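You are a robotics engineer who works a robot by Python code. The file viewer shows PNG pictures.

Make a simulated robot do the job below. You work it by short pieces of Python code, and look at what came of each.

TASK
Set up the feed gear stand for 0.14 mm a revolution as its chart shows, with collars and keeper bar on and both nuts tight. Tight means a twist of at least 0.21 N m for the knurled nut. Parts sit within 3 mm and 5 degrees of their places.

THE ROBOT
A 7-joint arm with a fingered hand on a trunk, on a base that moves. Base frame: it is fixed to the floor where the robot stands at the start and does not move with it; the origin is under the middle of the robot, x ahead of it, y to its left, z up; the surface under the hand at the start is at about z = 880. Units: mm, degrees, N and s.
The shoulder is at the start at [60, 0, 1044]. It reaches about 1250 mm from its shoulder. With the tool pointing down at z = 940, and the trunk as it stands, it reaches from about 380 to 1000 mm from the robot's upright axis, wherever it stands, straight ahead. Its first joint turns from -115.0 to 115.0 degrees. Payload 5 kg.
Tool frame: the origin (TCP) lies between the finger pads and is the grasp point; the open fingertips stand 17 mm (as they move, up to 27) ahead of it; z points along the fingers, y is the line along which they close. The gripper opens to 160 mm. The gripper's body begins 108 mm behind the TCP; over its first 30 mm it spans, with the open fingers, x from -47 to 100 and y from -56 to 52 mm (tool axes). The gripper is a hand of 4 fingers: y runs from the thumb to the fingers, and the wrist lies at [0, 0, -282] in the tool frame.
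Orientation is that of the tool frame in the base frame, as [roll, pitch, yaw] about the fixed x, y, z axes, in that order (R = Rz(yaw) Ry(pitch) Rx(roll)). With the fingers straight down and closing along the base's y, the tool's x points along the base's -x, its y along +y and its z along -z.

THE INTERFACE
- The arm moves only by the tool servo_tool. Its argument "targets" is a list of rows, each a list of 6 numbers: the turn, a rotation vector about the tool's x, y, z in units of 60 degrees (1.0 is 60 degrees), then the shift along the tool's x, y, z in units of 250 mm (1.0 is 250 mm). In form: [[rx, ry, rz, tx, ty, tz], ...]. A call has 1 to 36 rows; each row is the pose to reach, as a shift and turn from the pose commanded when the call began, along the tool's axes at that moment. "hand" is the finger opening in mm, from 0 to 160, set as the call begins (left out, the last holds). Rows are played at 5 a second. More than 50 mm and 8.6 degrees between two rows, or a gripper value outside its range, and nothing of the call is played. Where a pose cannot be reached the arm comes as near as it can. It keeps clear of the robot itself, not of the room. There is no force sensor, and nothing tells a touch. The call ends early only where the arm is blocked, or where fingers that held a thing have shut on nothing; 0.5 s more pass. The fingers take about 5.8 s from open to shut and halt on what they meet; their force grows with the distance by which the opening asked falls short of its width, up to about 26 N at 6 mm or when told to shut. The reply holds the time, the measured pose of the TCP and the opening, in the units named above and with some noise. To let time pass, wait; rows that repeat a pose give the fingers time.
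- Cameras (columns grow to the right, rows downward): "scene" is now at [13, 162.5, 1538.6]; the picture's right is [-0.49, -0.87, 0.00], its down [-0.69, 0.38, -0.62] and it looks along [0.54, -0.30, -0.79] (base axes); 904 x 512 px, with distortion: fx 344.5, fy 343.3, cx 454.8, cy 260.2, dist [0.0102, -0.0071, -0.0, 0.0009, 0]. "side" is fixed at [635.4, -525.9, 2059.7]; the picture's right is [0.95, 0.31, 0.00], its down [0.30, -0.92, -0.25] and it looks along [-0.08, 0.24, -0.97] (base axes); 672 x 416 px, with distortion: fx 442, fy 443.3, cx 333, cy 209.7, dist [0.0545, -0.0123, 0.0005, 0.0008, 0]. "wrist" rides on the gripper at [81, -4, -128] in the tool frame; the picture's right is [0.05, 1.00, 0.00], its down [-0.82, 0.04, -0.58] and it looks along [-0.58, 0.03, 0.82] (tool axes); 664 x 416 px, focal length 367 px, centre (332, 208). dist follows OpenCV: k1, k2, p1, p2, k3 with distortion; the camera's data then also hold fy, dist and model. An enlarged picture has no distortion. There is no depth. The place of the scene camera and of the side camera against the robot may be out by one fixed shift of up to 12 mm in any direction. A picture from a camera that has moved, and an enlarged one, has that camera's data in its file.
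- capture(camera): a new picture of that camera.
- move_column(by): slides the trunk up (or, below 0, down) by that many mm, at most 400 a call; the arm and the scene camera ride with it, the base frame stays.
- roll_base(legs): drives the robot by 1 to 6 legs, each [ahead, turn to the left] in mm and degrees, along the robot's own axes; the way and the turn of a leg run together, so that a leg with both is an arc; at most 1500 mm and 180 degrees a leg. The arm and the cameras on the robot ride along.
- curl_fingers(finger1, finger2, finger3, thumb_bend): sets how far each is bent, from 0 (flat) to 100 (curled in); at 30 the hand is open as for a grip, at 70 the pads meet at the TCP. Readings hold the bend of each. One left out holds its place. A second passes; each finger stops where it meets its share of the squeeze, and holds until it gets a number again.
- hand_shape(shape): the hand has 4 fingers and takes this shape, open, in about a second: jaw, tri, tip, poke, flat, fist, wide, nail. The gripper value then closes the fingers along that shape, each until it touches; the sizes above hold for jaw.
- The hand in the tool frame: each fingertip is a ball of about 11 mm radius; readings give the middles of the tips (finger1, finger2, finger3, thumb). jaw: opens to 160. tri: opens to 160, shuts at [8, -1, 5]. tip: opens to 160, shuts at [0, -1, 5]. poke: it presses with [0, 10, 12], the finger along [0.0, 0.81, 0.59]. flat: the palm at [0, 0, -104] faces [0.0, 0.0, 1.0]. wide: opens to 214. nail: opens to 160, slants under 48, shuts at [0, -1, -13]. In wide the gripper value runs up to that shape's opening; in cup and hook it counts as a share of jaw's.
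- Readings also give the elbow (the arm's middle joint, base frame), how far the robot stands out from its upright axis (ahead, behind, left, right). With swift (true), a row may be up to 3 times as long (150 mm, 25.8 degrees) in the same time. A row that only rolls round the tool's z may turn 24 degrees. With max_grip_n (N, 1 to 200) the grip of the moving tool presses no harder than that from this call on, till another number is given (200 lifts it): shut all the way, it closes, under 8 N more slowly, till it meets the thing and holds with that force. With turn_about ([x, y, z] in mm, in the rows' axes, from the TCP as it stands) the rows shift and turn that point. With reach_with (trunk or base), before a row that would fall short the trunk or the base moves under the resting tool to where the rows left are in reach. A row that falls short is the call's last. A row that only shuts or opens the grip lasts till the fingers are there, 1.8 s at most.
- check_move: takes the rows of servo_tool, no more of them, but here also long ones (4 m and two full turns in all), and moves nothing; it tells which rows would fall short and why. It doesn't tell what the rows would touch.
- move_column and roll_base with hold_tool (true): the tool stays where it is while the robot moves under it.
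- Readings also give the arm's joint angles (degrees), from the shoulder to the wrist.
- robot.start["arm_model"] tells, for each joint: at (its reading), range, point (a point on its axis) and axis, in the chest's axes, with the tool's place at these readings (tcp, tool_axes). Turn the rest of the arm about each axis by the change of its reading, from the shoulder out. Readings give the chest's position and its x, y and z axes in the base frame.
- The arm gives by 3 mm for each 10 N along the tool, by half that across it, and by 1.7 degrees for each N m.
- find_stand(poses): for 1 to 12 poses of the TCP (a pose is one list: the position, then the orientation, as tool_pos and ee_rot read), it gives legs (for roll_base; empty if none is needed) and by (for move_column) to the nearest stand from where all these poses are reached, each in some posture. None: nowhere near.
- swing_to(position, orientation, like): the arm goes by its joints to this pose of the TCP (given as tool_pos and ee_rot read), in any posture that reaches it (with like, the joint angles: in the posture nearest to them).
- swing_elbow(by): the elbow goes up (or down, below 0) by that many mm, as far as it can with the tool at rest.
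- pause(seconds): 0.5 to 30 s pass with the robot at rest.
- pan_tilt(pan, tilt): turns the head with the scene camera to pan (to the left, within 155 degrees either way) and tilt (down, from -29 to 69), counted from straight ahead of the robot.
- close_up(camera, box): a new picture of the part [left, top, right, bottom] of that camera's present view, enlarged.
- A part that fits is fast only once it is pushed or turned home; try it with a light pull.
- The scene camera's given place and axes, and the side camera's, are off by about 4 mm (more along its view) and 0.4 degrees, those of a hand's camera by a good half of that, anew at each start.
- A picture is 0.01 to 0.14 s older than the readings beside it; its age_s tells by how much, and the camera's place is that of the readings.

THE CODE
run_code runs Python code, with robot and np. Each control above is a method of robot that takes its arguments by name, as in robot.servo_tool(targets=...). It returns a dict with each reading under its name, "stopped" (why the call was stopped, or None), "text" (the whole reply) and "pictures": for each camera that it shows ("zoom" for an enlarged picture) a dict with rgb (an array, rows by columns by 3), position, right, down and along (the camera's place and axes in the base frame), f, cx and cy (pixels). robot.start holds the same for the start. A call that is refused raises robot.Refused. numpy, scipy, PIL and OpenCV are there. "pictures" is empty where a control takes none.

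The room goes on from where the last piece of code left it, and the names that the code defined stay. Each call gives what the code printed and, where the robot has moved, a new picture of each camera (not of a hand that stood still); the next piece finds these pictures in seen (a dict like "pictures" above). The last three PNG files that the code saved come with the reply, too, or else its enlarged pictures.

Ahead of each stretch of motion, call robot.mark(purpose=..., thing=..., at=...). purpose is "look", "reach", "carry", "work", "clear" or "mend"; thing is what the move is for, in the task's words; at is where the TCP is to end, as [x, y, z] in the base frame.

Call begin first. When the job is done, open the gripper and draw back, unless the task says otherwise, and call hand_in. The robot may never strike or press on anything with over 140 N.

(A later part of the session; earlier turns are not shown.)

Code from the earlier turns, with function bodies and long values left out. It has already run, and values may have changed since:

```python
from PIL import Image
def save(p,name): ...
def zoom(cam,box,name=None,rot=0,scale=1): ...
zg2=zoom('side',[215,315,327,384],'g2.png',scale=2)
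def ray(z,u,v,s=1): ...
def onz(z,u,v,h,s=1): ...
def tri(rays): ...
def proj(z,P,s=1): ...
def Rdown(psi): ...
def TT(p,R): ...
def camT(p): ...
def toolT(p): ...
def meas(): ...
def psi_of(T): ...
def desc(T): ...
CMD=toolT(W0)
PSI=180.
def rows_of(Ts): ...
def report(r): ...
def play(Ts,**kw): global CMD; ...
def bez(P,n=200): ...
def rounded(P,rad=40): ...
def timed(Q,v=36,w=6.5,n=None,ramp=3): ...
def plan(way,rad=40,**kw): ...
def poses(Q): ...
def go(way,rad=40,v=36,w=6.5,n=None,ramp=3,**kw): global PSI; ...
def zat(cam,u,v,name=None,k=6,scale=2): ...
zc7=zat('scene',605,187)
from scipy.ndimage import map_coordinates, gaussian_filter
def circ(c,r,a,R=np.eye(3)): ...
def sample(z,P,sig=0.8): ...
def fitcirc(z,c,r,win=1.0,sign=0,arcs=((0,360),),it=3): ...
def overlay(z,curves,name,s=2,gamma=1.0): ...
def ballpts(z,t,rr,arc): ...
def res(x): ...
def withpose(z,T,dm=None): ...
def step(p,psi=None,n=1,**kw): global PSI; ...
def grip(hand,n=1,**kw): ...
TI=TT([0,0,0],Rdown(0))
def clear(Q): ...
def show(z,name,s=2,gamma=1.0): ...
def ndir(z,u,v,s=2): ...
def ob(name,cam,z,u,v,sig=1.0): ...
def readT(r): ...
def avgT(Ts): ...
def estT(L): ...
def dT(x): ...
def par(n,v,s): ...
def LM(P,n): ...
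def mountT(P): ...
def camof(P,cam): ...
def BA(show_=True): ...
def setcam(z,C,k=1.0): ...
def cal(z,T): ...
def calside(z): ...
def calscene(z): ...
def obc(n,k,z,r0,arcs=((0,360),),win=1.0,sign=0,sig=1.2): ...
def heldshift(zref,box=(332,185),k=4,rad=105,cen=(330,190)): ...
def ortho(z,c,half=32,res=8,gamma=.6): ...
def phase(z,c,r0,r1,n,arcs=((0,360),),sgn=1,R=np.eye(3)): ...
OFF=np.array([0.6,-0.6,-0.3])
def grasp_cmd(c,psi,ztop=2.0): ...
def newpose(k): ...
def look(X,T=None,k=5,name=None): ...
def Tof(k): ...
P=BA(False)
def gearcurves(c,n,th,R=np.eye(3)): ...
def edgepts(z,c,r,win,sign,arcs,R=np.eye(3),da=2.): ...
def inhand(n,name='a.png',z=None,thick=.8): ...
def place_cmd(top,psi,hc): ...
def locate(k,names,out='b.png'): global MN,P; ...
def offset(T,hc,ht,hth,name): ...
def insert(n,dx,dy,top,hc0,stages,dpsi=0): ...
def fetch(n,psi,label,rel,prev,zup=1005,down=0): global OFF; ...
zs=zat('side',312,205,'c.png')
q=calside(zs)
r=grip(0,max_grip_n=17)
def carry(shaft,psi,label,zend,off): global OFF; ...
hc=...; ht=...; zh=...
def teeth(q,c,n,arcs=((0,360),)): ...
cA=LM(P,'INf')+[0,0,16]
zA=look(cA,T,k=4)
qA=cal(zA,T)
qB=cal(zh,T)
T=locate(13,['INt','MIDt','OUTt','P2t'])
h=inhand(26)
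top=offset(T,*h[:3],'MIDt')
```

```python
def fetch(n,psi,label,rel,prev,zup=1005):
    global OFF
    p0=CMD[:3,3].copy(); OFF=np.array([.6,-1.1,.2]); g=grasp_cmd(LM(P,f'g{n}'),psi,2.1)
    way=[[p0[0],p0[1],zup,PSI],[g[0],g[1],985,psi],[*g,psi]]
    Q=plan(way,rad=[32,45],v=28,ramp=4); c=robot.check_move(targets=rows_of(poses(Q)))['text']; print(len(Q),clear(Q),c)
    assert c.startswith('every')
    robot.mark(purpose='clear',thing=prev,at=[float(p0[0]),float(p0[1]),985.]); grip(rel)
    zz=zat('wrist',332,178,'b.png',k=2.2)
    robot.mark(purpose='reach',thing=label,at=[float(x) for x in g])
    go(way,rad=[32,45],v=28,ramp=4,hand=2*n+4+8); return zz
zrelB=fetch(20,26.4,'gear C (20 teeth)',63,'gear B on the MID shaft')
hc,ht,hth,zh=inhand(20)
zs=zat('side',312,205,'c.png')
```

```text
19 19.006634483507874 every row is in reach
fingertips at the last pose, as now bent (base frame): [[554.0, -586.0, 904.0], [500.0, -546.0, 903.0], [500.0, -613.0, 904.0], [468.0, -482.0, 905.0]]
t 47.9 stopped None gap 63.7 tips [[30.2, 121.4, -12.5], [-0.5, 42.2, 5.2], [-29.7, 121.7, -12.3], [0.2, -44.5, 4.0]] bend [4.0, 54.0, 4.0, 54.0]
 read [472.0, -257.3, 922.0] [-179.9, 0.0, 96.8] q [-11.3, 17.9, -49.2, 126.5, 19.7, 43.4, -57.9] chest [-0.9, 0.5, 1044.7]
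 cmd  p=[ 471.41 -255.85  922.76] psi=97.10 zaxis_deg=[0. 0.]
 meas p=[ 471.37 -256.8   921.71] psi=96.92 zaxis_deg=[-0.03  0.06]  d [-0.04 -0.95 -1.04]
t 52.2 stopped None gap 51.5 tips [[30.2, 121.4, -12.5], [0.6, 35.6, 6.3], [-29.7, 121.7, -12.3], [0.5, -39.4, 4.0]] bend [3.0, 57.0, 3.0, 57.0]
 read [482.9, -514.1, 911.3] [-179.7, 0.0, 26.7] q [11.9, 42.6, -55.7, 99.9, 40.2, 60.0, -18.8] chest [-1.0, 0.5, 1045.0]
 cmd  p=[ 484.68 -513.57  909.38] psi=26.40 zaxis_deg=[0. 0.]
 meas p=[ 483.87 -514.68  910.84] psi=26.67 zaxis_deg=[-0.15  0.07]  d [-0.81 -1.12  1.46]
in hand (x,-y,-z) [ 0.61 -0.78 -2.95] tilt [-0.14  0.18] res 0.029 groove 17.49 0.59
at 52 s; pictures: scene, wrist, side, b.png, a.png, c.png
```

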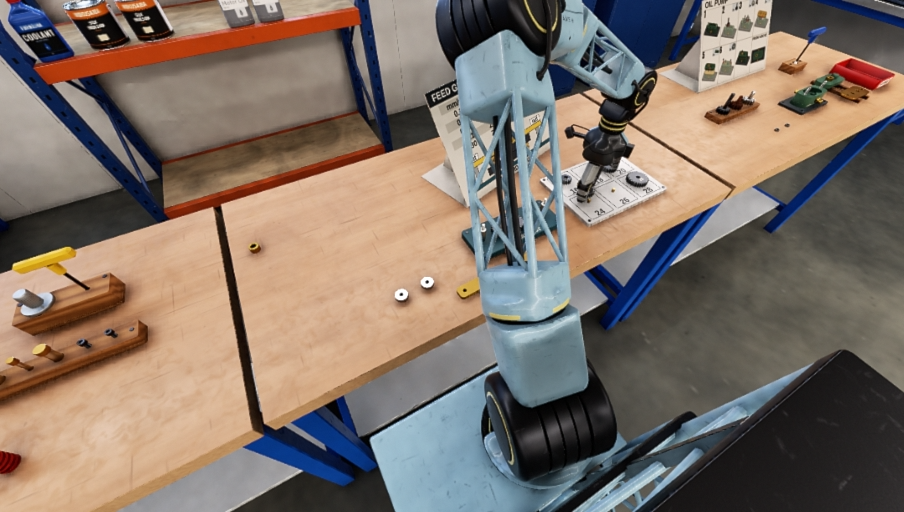

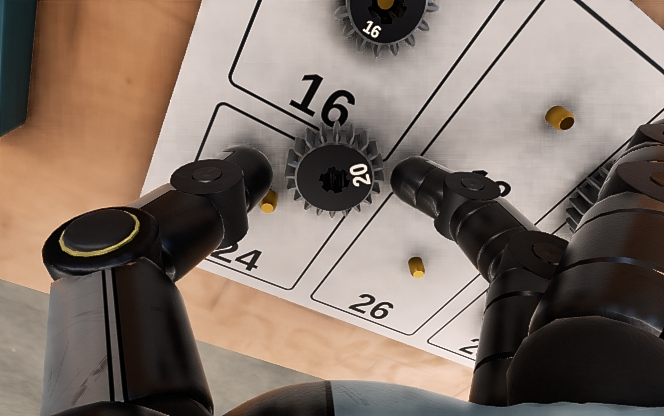

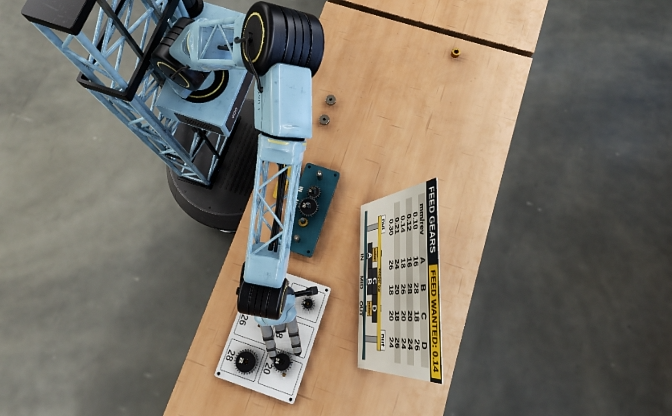

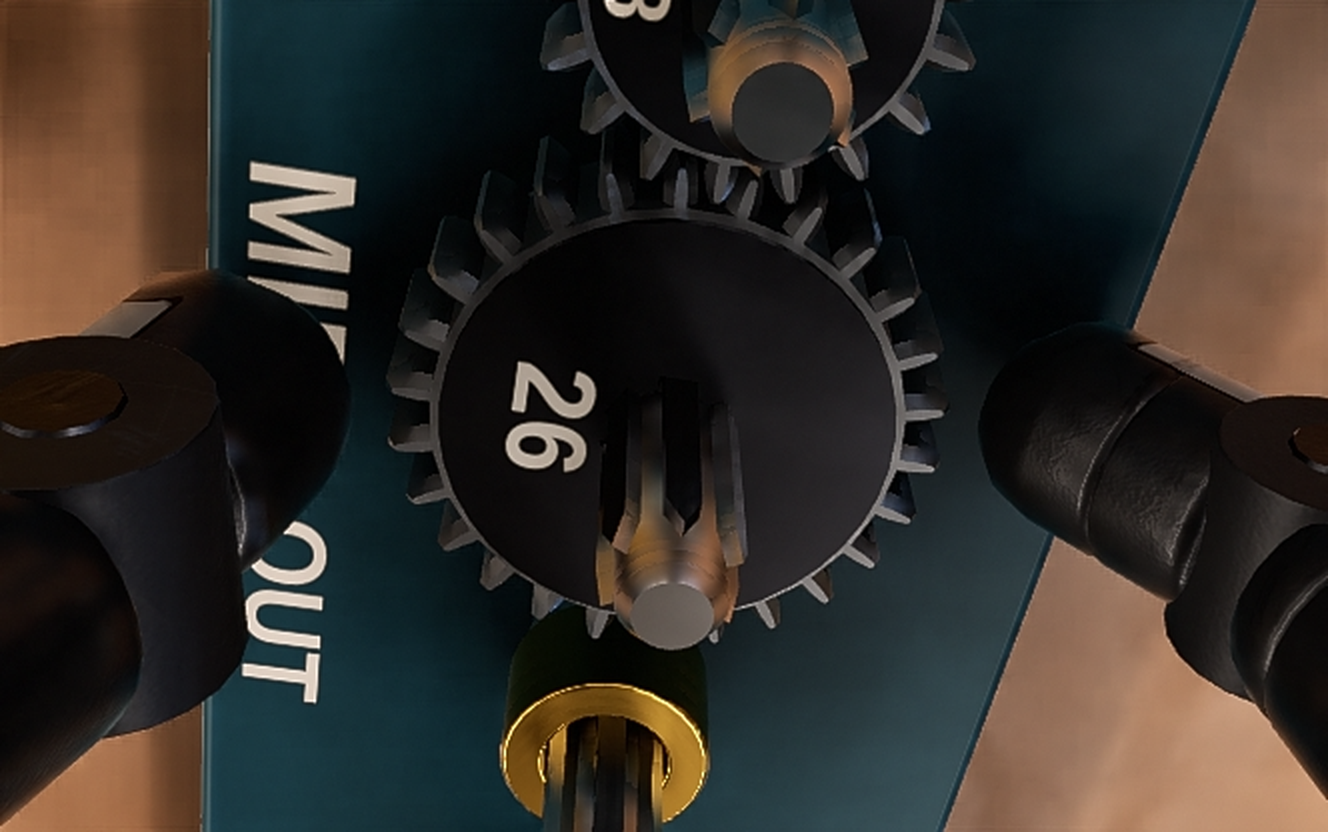

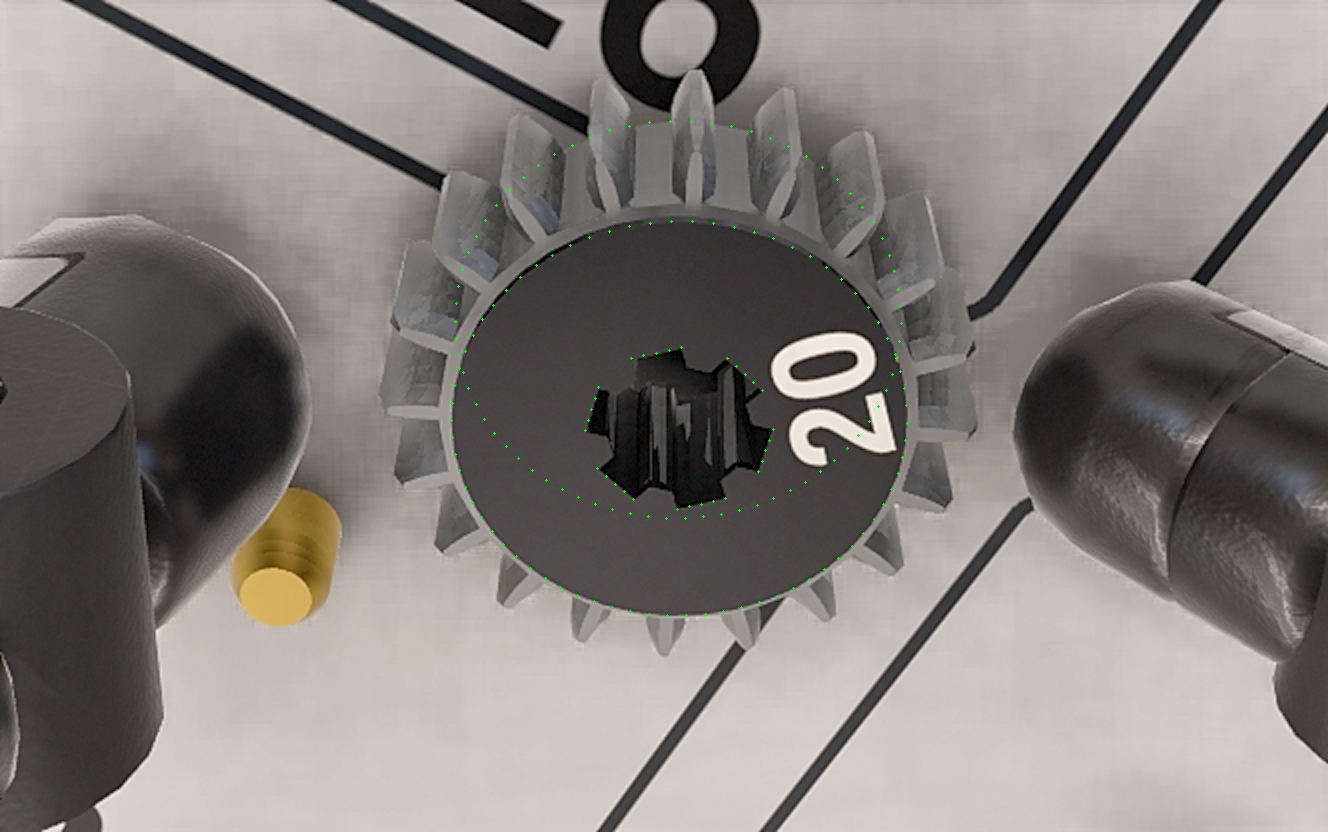

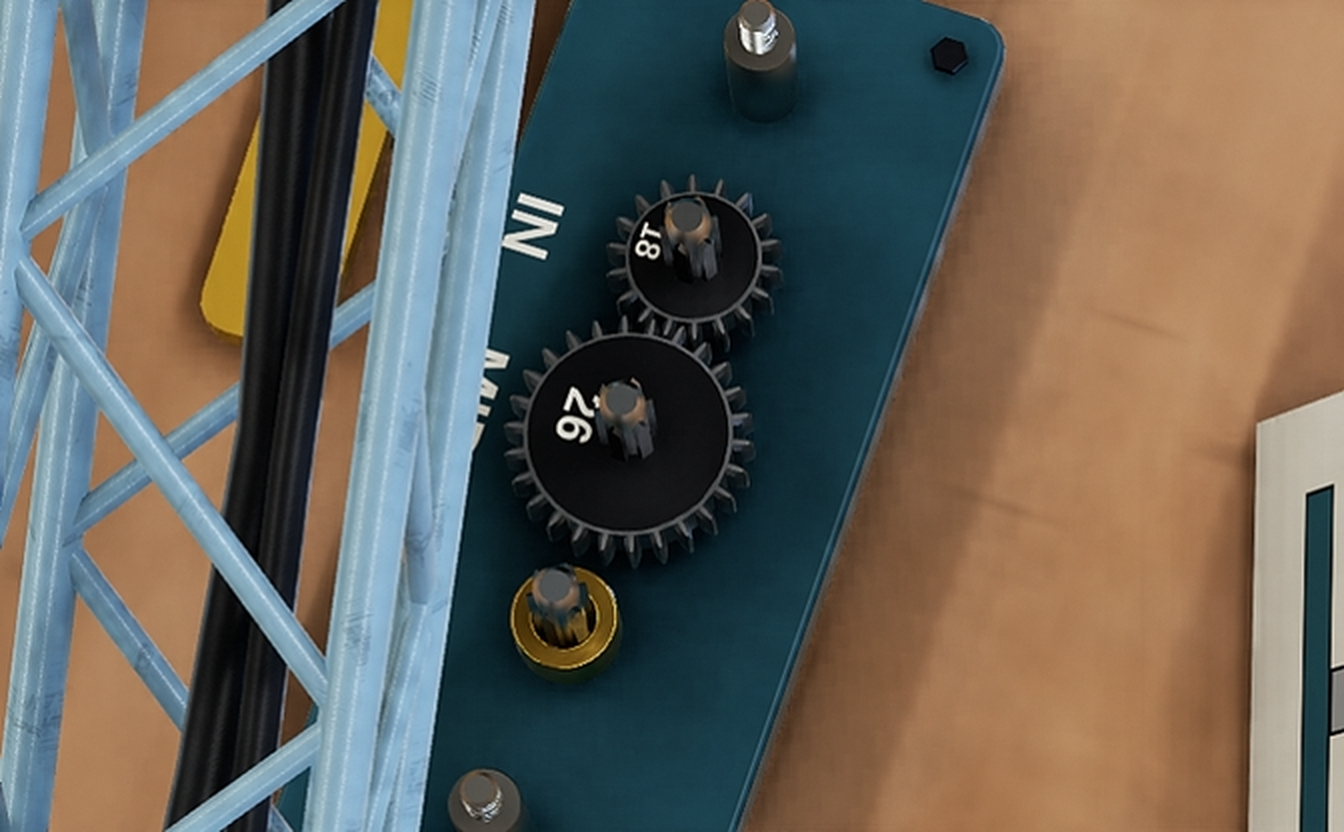

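```python
print('teeth in hand',teeth(cal(zh,TI),hc,20))
print('g24 teeth',teeth(calside(zg2),LM(P,'g24'),24),teeth(setcam(zc7,*camof(P,('scene',1))),LM(P,'g24'),24,arcs=((30,210),)),'g20',teeth(setcam(zc7,*camof(P,('scene',1))),LM(P,'g20'),20,arcs=((30,210),)))
step(CMD[:3,3]+CMD[:3,:3]@np.array([0.5,0.9,0.1]),psi=17.3,n=2)
r=grip(0,max_grip_n=15)
hc,ht,hth,zh=inhand(20); print(teeth(cal(zh,TI),hc,20))
if 36<r['finger_gap']<45 and np.abs(ht).max()<2 and abs(hth-27)<2.5:
    carry('MIDt',63.0,'gear C (20 teeth) onto the MID shaft',938.,[0.1,-0.2,-0.8])
    T=locate(14,['INt','OUTt','P2t'])
    hc,ht,hth,zh=inhand(20); top=offset(T,hc,ht,hth,'MIDt'); print(teeth(cal(zh,T),top,20))
```

```text
teeth in hand (90.0, 2.3)
g24 teeth (88.5, 2.1) (89.1, 2.1) g20 (81.1, 2.2)
t 52.9 stopped None gap 53.0 tips [[30.2, 121.4, -12.5], [0.6, 35.6, 6.3], [-29.7, 121.7, -12.3], [0.5, -39.4, 4.0]] bend [3.0, 57.0, 3.0, 56.0]
 read [484.7, -515.6, 910.6] [179.8, -0.1, 17.5] q [10.7, 43.9, -58.0, 100.0, 42.4, 60.7, -11.3] chest [-1.0, 0.5, 1045.3]
 cmd  p=[ 485.53 -514.15  909.28] psi=17.30 zaxis_deg=[0. 0.]
 meas p=[ 486.06 -516.47  911.25] psi=17.65 zaxis_deg=[ 0.19 -0.22]  d [ 0.53 -2.32  1.97]
t 54.4 stopped None gap 38.8 tips [[29.9, 110.8, -2.5], [0.4, 27.5, 6.5], [-29.8, 112.3, -5.4], [-0.1, -33.1, 3.6]] bend [12.0, 62.0, 12.0, 60.0]
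 read [484.6, -515.2, 910.7] [-179.8, 0.0, 17.5] q [10.9, 44.0, -57.9, 99.8, 42.3, 61.1, -11.2] chest [-1.0, 0.6, 1045.3]
 cmd  p=[ 485.53 -514.15  909.28] psi=17.30 zaxis_deg=[0. 0.]
 meas p=[ 485.35 -515.78  910.18] psi=17.72 zaxis_deg=[-0.05  0.17]  d [-0.18 -1.63  0.9 ]
in hand (x,-y,-z) [-0.02  0.83 -2.49] tilt [-0.23  0.27] res 0.024 groove 28.11 0.54
(81.0, 2.2)
t 58.1 stopped None gap 38.2 tips [[30.6, 106.4, -0.1], [0.4, 27.5, 6.5], [-30.6, 97.6, 4.2], [0.6, -31.6, 4.5]] bend [16.0, 61.0, 25.0, 60.0]
 read [474.0, -257.3, 969.4] [179.9, -0.2, 62.9] q [-23.7, 16.8, -63.3, 123.8, 20.0, 50.1, -24.7] chest [-0.9, 0.5, 1044.5]
 cmd  p=[ 472.29 -256.18  970.91] psi=63.00 zaxis_deg=[0. 0.]
 meas p=[ 473.91 -257.8   969.83] psi=62.93 zaxis_deg=[0.32 0.07]  d [ 1.62 -1.61 -1.08]
INt [-0.13 -0.08] 3.502 0.01 True
OUTt [-0.14  0.09] 3.509 0.02 True
P2t [-0.12  0.18] 2.968 0.029 True
worst [(('g20', ('scene', 0)), np.float64(1.3)), (('h3', ('scene', 7)), np.float64(1.0)), (('b01', 'side'), np.float64(1.0)), (('b01', ('scene', 1)), np.float64(1.0)), (('peg18', 'side'), np.float64(0.9))]
mount [ 1.36 -0.82 -6.79 -0.16  0.2   0.03  0.  ] stand [ 471.62 -255.99    0.02] [903.42] [948.63]
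tool p=[ 473.54 -256.98  970.26] psi=62.95 zaxis_deg=[0.17 0.05]  minus cmd [ 1.26 -0.8  -0.65]
in hand (x,-y,-z) [ 0.04  0.72 -2.73] tilt [-0.66  0.15] res 0.027 groove 26.22 0.33
top [ 472.93 -256.62  967.53] axis deg [-0.69  0.38] groove 89.17 to go [ -1.32   0.62 -18.9 ]
(89.2, 2.4)
at 58 s; pictures: scene, wrist, side, b.png, a.png
```

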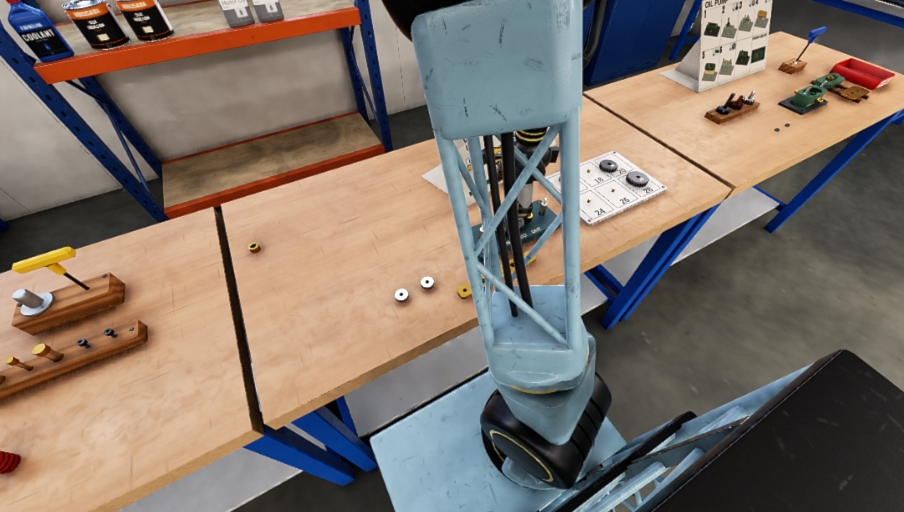

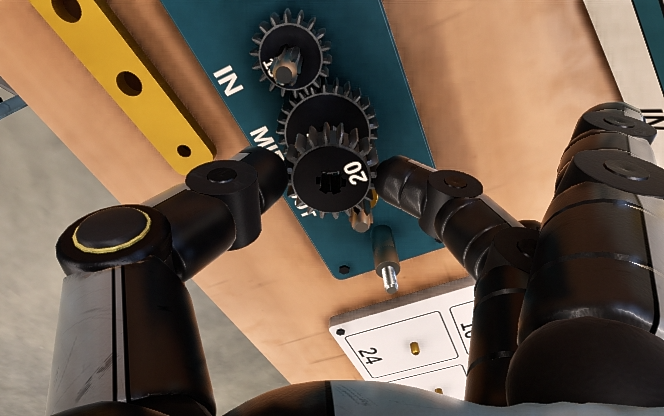

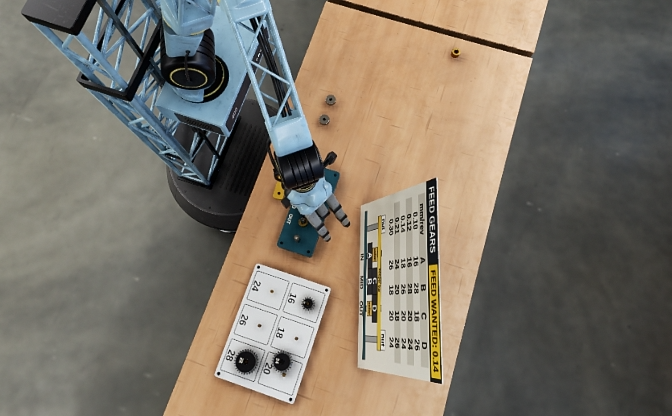

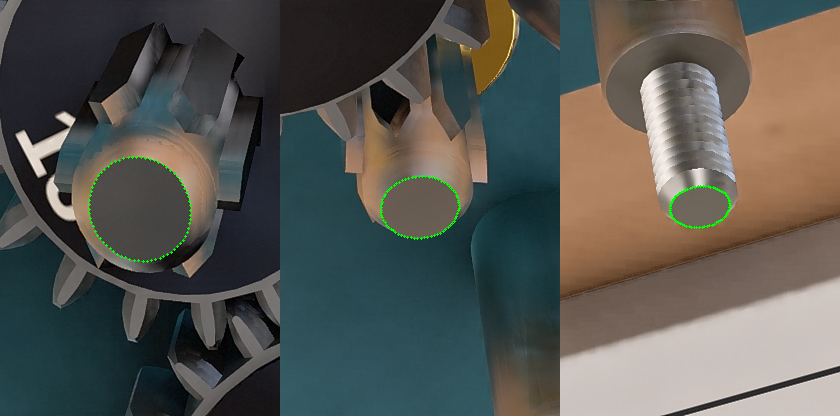

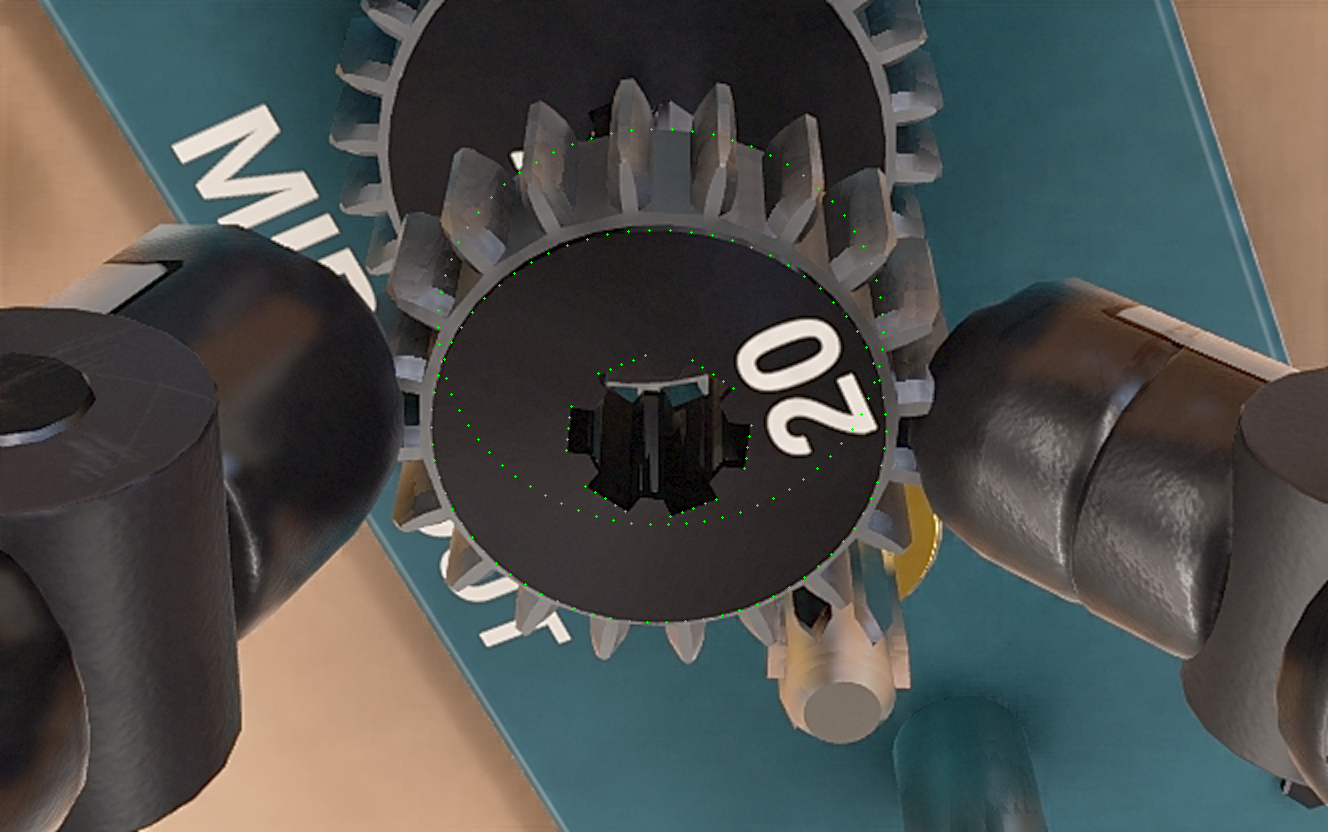

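```python
ok=insert(20,-1.05,.5,top,hc,[(935.0,4)],dpsi=.6)
T=locate(15,['INt','MIDt','OUTt','P2t'])
h=inhand(20); top=offset(T,*h[:3],'MIDt'); print(teeth(cal(h[3],T),top,20))
```

```text
t 60.2 stopped None gap 37.9 tips [[30.6, 106.4, -0.1], [0.4, 27.5, 6.5], [-30.6, 97.6, 4.2], [0.6, -31.6, 4.5]] bend [16.0, 61.0, 25.0, 60.0]
 read [471.3, -257.0, 938.5] [179.9, -0.2, 63.3] q [-20.1, 19.4, -59.9, 125.7, 23.5, 46.7, -28.3] chest [-0.9, 0.5, 1044.5]
 cmd  p=[ 471.24 -255.68  938.38] psi=63.60 zaxis_deg=[0. 0.]
 meas p=[ 471.85 -255.65  938.51] psi=63.45 zaxis_deg=[0.13 0.09]  d [0.62 0.04 0.13]
in hand (x,-y,-z) [ 0.04  0.17 -2.84] tilt [-0.17  0.27] res 0.024 groove 11.07 0.08
dz 0.08472718699397319 moved in hand [-0.   -0.55 -0.11]
INt [-0.1  -0.24] 3.503 0.01 True
MIDt [-0.09 -0.16] 3.512 0.019 True
OUTt [-0.08 -0.08] 3.504 0.02 True
P2t [-0.03  0.02] 2.96 0.02 True
worst [(('g20', ('scene', 0)), np.float64(1.3)), (('h3', ('scene', 7)), np.float64(1.0)), (('b01', 'side'), np.float64(1.0)), (('b01', ('scene', 1)), np.float64(1.0)), (('peg18', 'side'), np.float64(0.9))]
mount [ 1.39 -0.84 -6.82 -0.16  0.2   0.03  0.  ] stand [ 471.6  -256.      0.02] [903.43] [948.63]
tool p=[ 471.58 -255.87  938.63] psi=63.43 zaxis_deg=[0.1  0.06]  minus cmd [ 0.34 -0.18  0.25]
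in hand (x,-y,-z) [ 0.05  0.18 -2.85] tilt [-0.18  0.3 ] res 0.023 groove 10.93 0.08
top [ 471.44 -255.74  935.78] axis deg [-0.13  0.29] groove 74.36 to go [ 0.16 -0.26 12.85]
(90.0, 2.4)
at 60 s; pictures: scene, wrist, side, b.png, a.png
```

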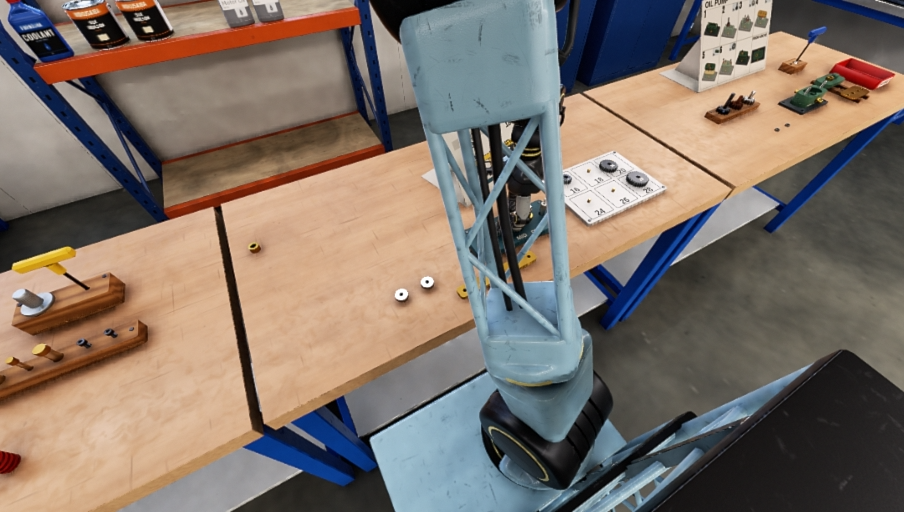

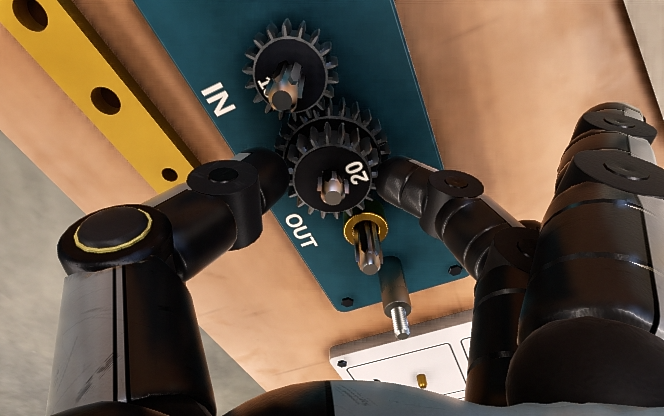

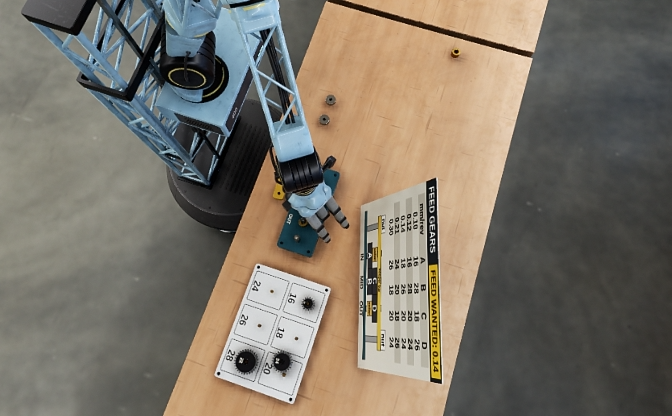

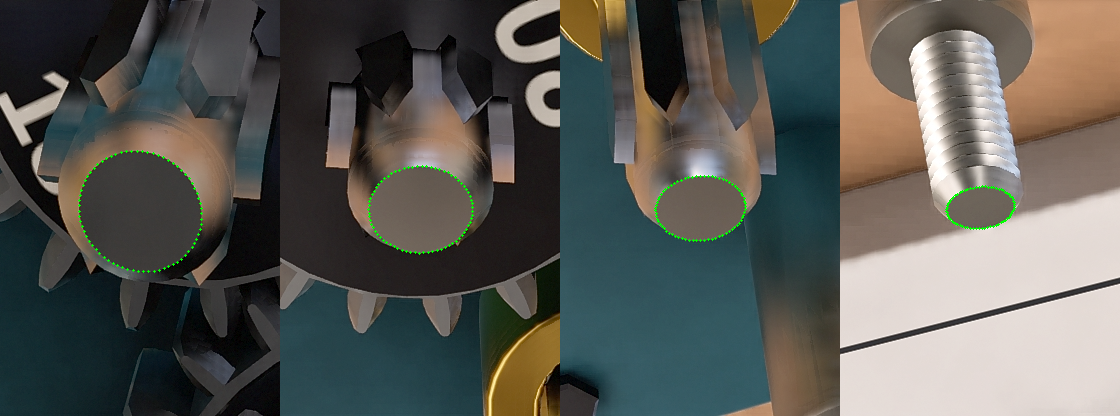

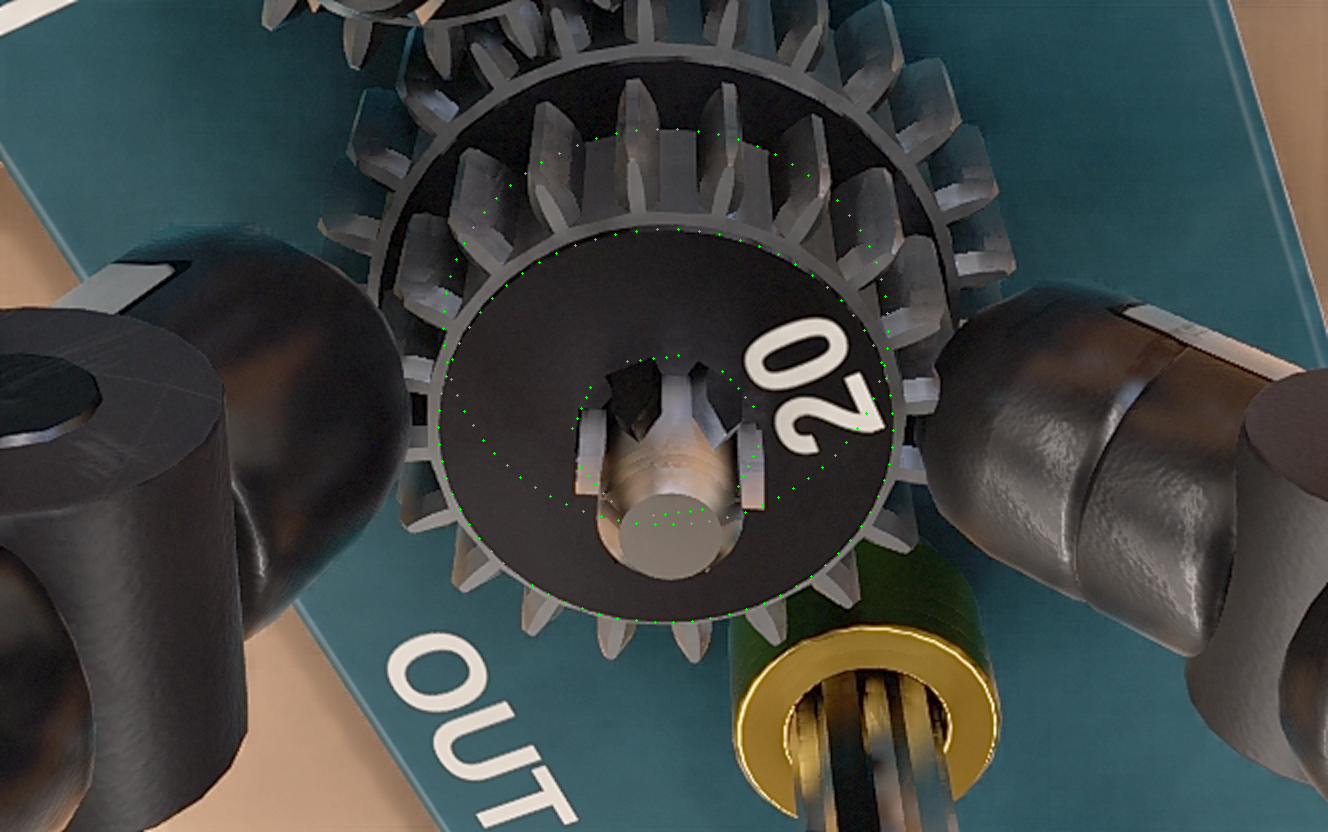

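```python
zrelC=fetch(24,81.1,'gear D (24 teeth)',51,'gear C on the MID shaft')
hc,ht,hth,zh=inhand(24); print('teeth in hand',teeth(cal(zh,TI),hc,24))
zs=zat('side',312,205,'c.png')
```

```text
22 31.242750617104033 every row is in reach
fingertips at the last pose, as now bent (base frame): [[648.0, -635.0, 909.0], [566.0, -652.0, 903.0], [629.0, -693.0, 905.0], [507.0, -643.0, 905.0]]
t 61.7 stopped None gap 51.5 tips [[29.7, 119.7, -11.4], [-0.2, 36.5, 7.7], [-29.9, 122.2, -13.4], [0.1, -37.8, 4.2]] bend [5.0, 57.0, 4.0, 57.0]
 read [471.3, -257.0, 939.0] [179.9, -0.2, 63.3] q [-20.2, 19.3, -60.0, 125.7, 23.5, 46.7, -28.3] chest [-0.9, 0.5, 1044.5]
 cmd  p=[ 471.24 -255.68  938.38] psi=63.60 zaxis_deg=[0. 0.]
 meas p=[ 472.44 -257.22  938.86] psi=63.43 zaxis_deg=[0.31 0.05]  d [ 1.2  -1.54  0.48]
t 66.4 stopped None gap 59.2 tips [[30.2, 125.0, -14.9], [0.7, 40.4, 6.3], [-29.7, 122.5, -12.7], [0.2, -42.6, 3.6]] bend [1.0, 55.0, 2.0, 55.0]
 read [538.2, -648.5, 910.2] [179.8, 0.2, 80.8] q [27.0, 53.2, -49.1, 74.5, 40.4, 69.5, -68.9] chest [-1.2, 0.5, 1044.5]
 cmd  p=[ 537.89 -646.94  909.39] psi=81.10 zaxis_deg=[0. 0.]
 meas p=[ 537.98 -646.44  910.04] psi=80.99 zaxis_deg=[ 0.37 -0.28]  d [0.09 0.5  0.64]
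in hand (x,-y,-z) [-1.19  0.14 -2.86] tilt [0.2  0.01] res 0.036 groove 14.77 0.52
teeth in hand (83.0, 2.2)
at 66 s; pictures: scene, wrist, side, b.png, a.png, c.png
```

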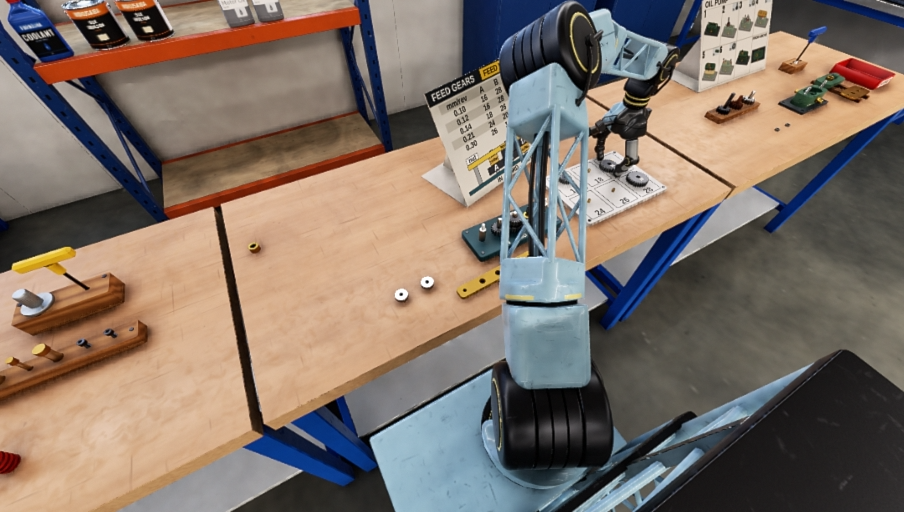

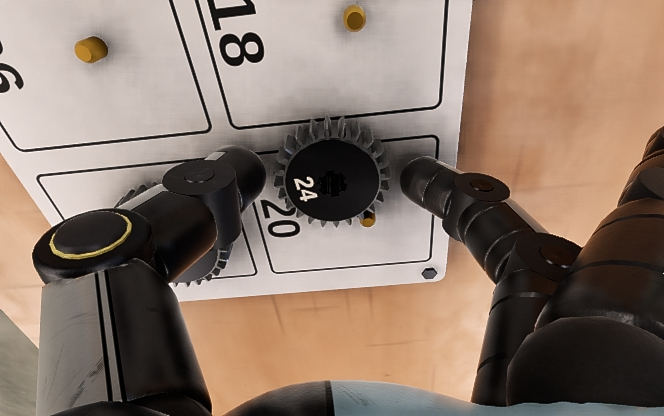

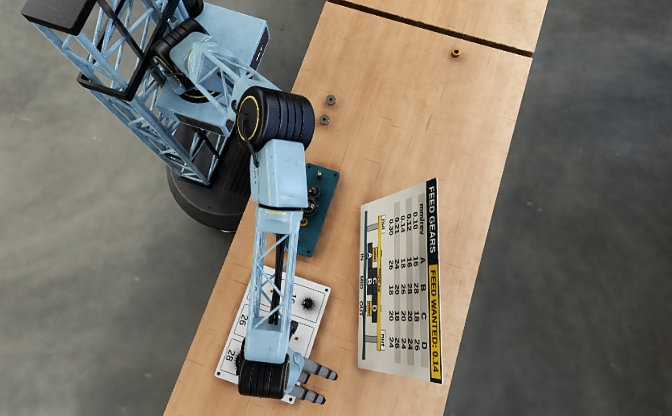

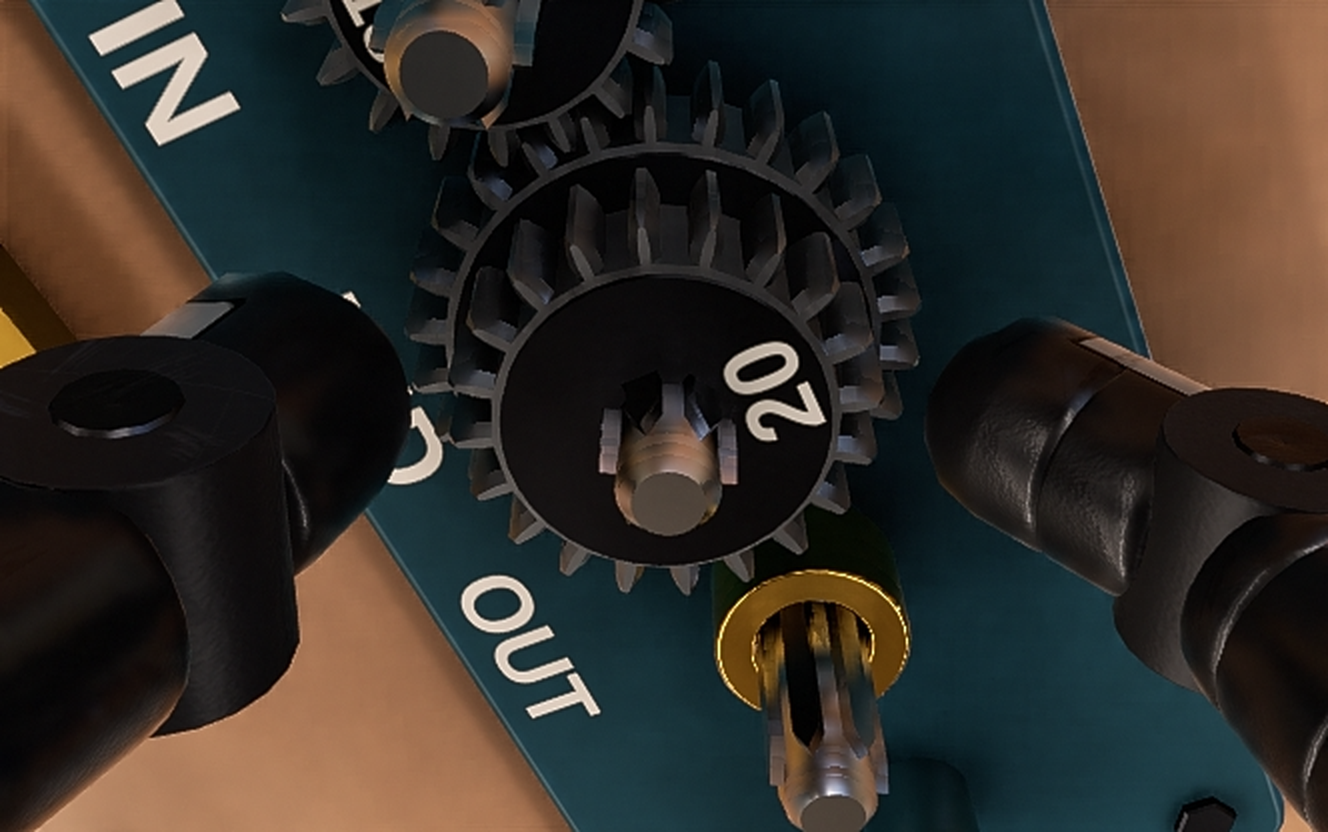

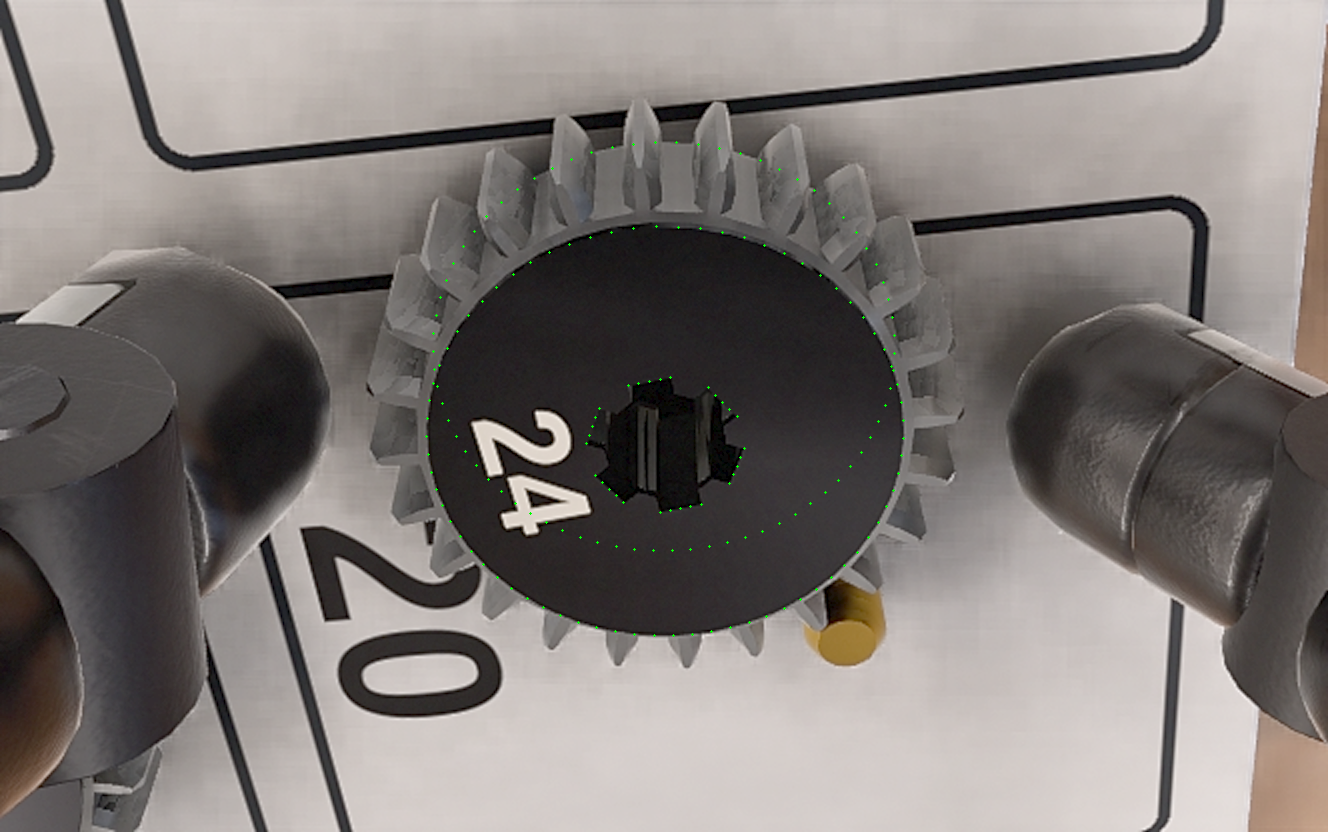

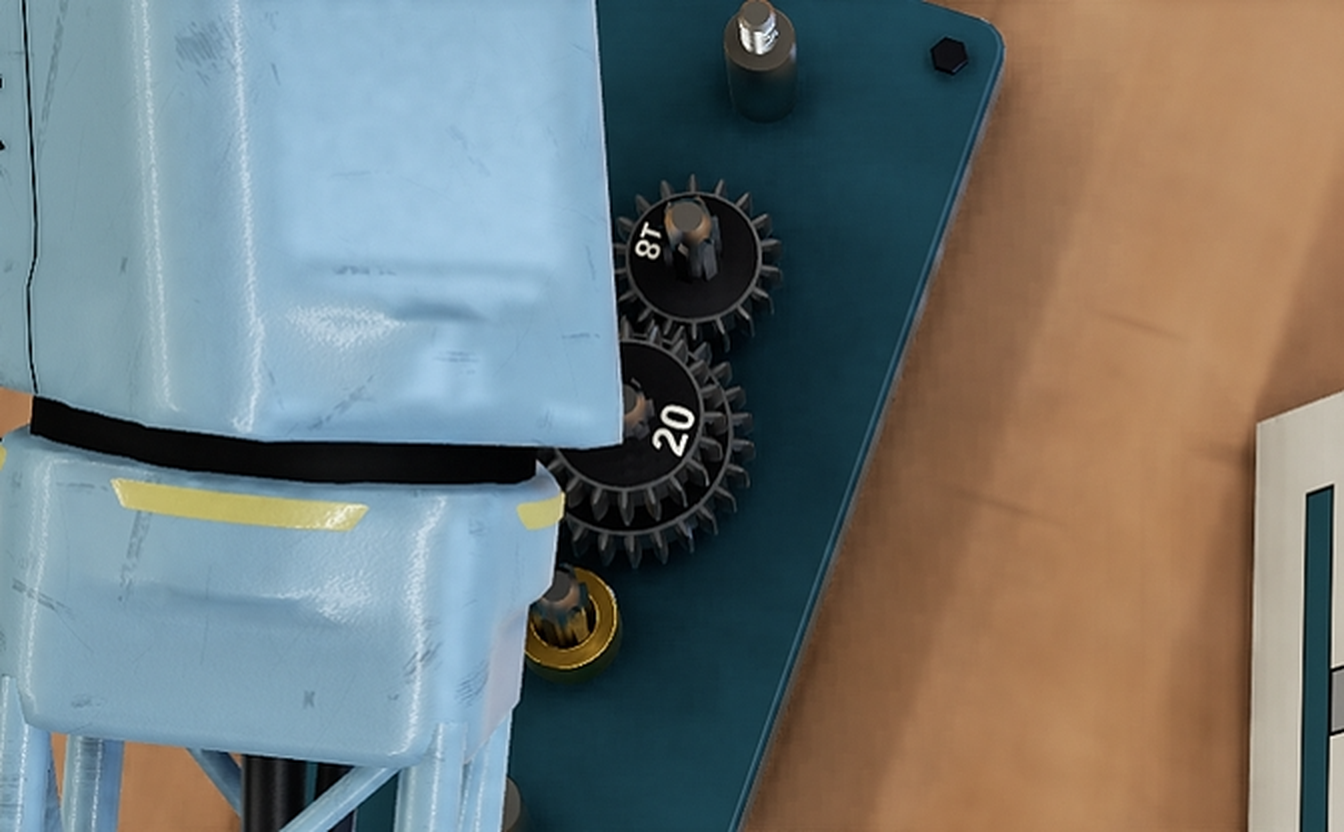

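```python
r=step(CMD[:3,3]+CMD[:3,:3]@np.array([-0.9,0.1,0.1]),hand=0,max_grip_n=16)
if r['finger_gap']>49: r=grip(0)
hc,ht,hth,zh=inhand(24); print(teeth(cal(zh,TI),hc,24))
if 43<r['finger_gap']<49.5 and np.abs(ht).max()<2 and abs(hth-15)<2.5:
    carry('OUTt',74.8,'gear D (24 teeth) onto the OUT shaft',938.,[0.5,-0.4,-0.8])
    T=locate(16,['MIDt','P2t','h4'])
    hc,ht,hth,zh=inhand(24); top=offset(T,hc,ht,hth,'OUTt'); print('D teeth',teeth(cal(zh,T),top,24))
    cC=LM(P,'MIDf')+[0,0,32]; zC=look(cC,T,k=3); print('C',fitcirc(cal(zC,T),cC,16.5,sign=1,arcs=((-50,230),)),teeth(cal(zC,T),cC,20,arcs=((-50,230),)))
```

```text
t 67.9 stopped None gap 46.7 tips [[30.0, 114.2, -5.3], [0.5, 33.0, 5.7], [-30.2, 111.1, -3.6], [-0.3, -35.9, 3.5]] bend [11.0, 59.0, 14.0, 58.0]
 read [537.6, -649.1, 909.5] [179.9, 0.2, 80.9] q [27.1, 53.5, -49.1, 74.0, 40.2, 69.9, -68.7] chest [-1.1, -0.7, 1043.7]
 cmd  p=[ 537.85 -647.84  909.29] psi=81.10 zaxis_deg=[0. 0.]
 meas p=[ 538.87 -649.06  910.15] psi=80.94 zaxis_deg=[-0.06 -0.24]  d [ 1.02 -1.22  0.86]
in hand (x,-y,-z) [-0.05  0.68 -2.46] tilt [0.07 0.23] res 0.039 groove 15.07 0.51
(83.0, 1.9)
t 72.4 stopped None gap 46.6 tips [[30.2, 94.6, 3.7], [0.5, 33.0, 5.7], [-30.1, 95.8, 4.0], [-0.3, -35.9, 3.5]] bend [27.0, 59.0, 26.0, 58.0]
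 read [470.4, -301.2, 970.2] [179.9, -0.1, 75.1] q [-20.5, 22.9, -67.5, 120.7, 26.7, 53.3, -47.2] chest [-1.0, -0.8, 1044.1]
 cmd  p=[ 471.78 -299.73  970.9 ] psi=74.80 zaxis_deg=[0. 0.]
 meas p=[ 473.17 -302.24  971.9 ] psi=75.10 zaxis_deg=[ 0.06 -0.02]  d [ 1.39 -2.51  1.01]
MIDt [ 0.25 -0.15] 3.507 0.011 True
P2t [ 0.05 -0.04] 2.973 0.021 True
h4 [ 0.41 -0.06] 4.474 0.03 True
worst [(('g20', ('scene', 0)), np.float64(1.3)), (('h3', ('scene', 7)), np.float64(1.1)), (('b01', 'side'), np.float64(1.0)), (('b01', ('scene', 1)), np.float64(1.0)), (('peg18', 'side'), np.float64(0.9))]
mount [ 1.37 -0.85 -6.81 -0.16  0.2   0.02  0.  ] stand [ 471.6  -256.03    0.02] [903.39] [948.6]
tool p=[ 471.67 -300.88  971.19] psi=75.08 zaxis_deg=[0.04 0.04]  minus cmd [-0.11 -1.15  0.29]
in hand (x,-y,-z) [ 0.06  0.44 -2.69] tilt [-0.41 -0.2 ] res 0.035 groove 13.78 0.24
top [ 471.26 -300.71  968.5 ] axis deg [-0.49 -0.12] groove 88.86 to go [  0.36   0.68 -19.9 ]
D teeth (97.4, 2.3)
C (array([ 471.56, -255.73,  935.39]), 16.521, 0.03) (90.7, 2.5)
at 72 s; pictures: scene, wrist, side, b.png, a.png
```

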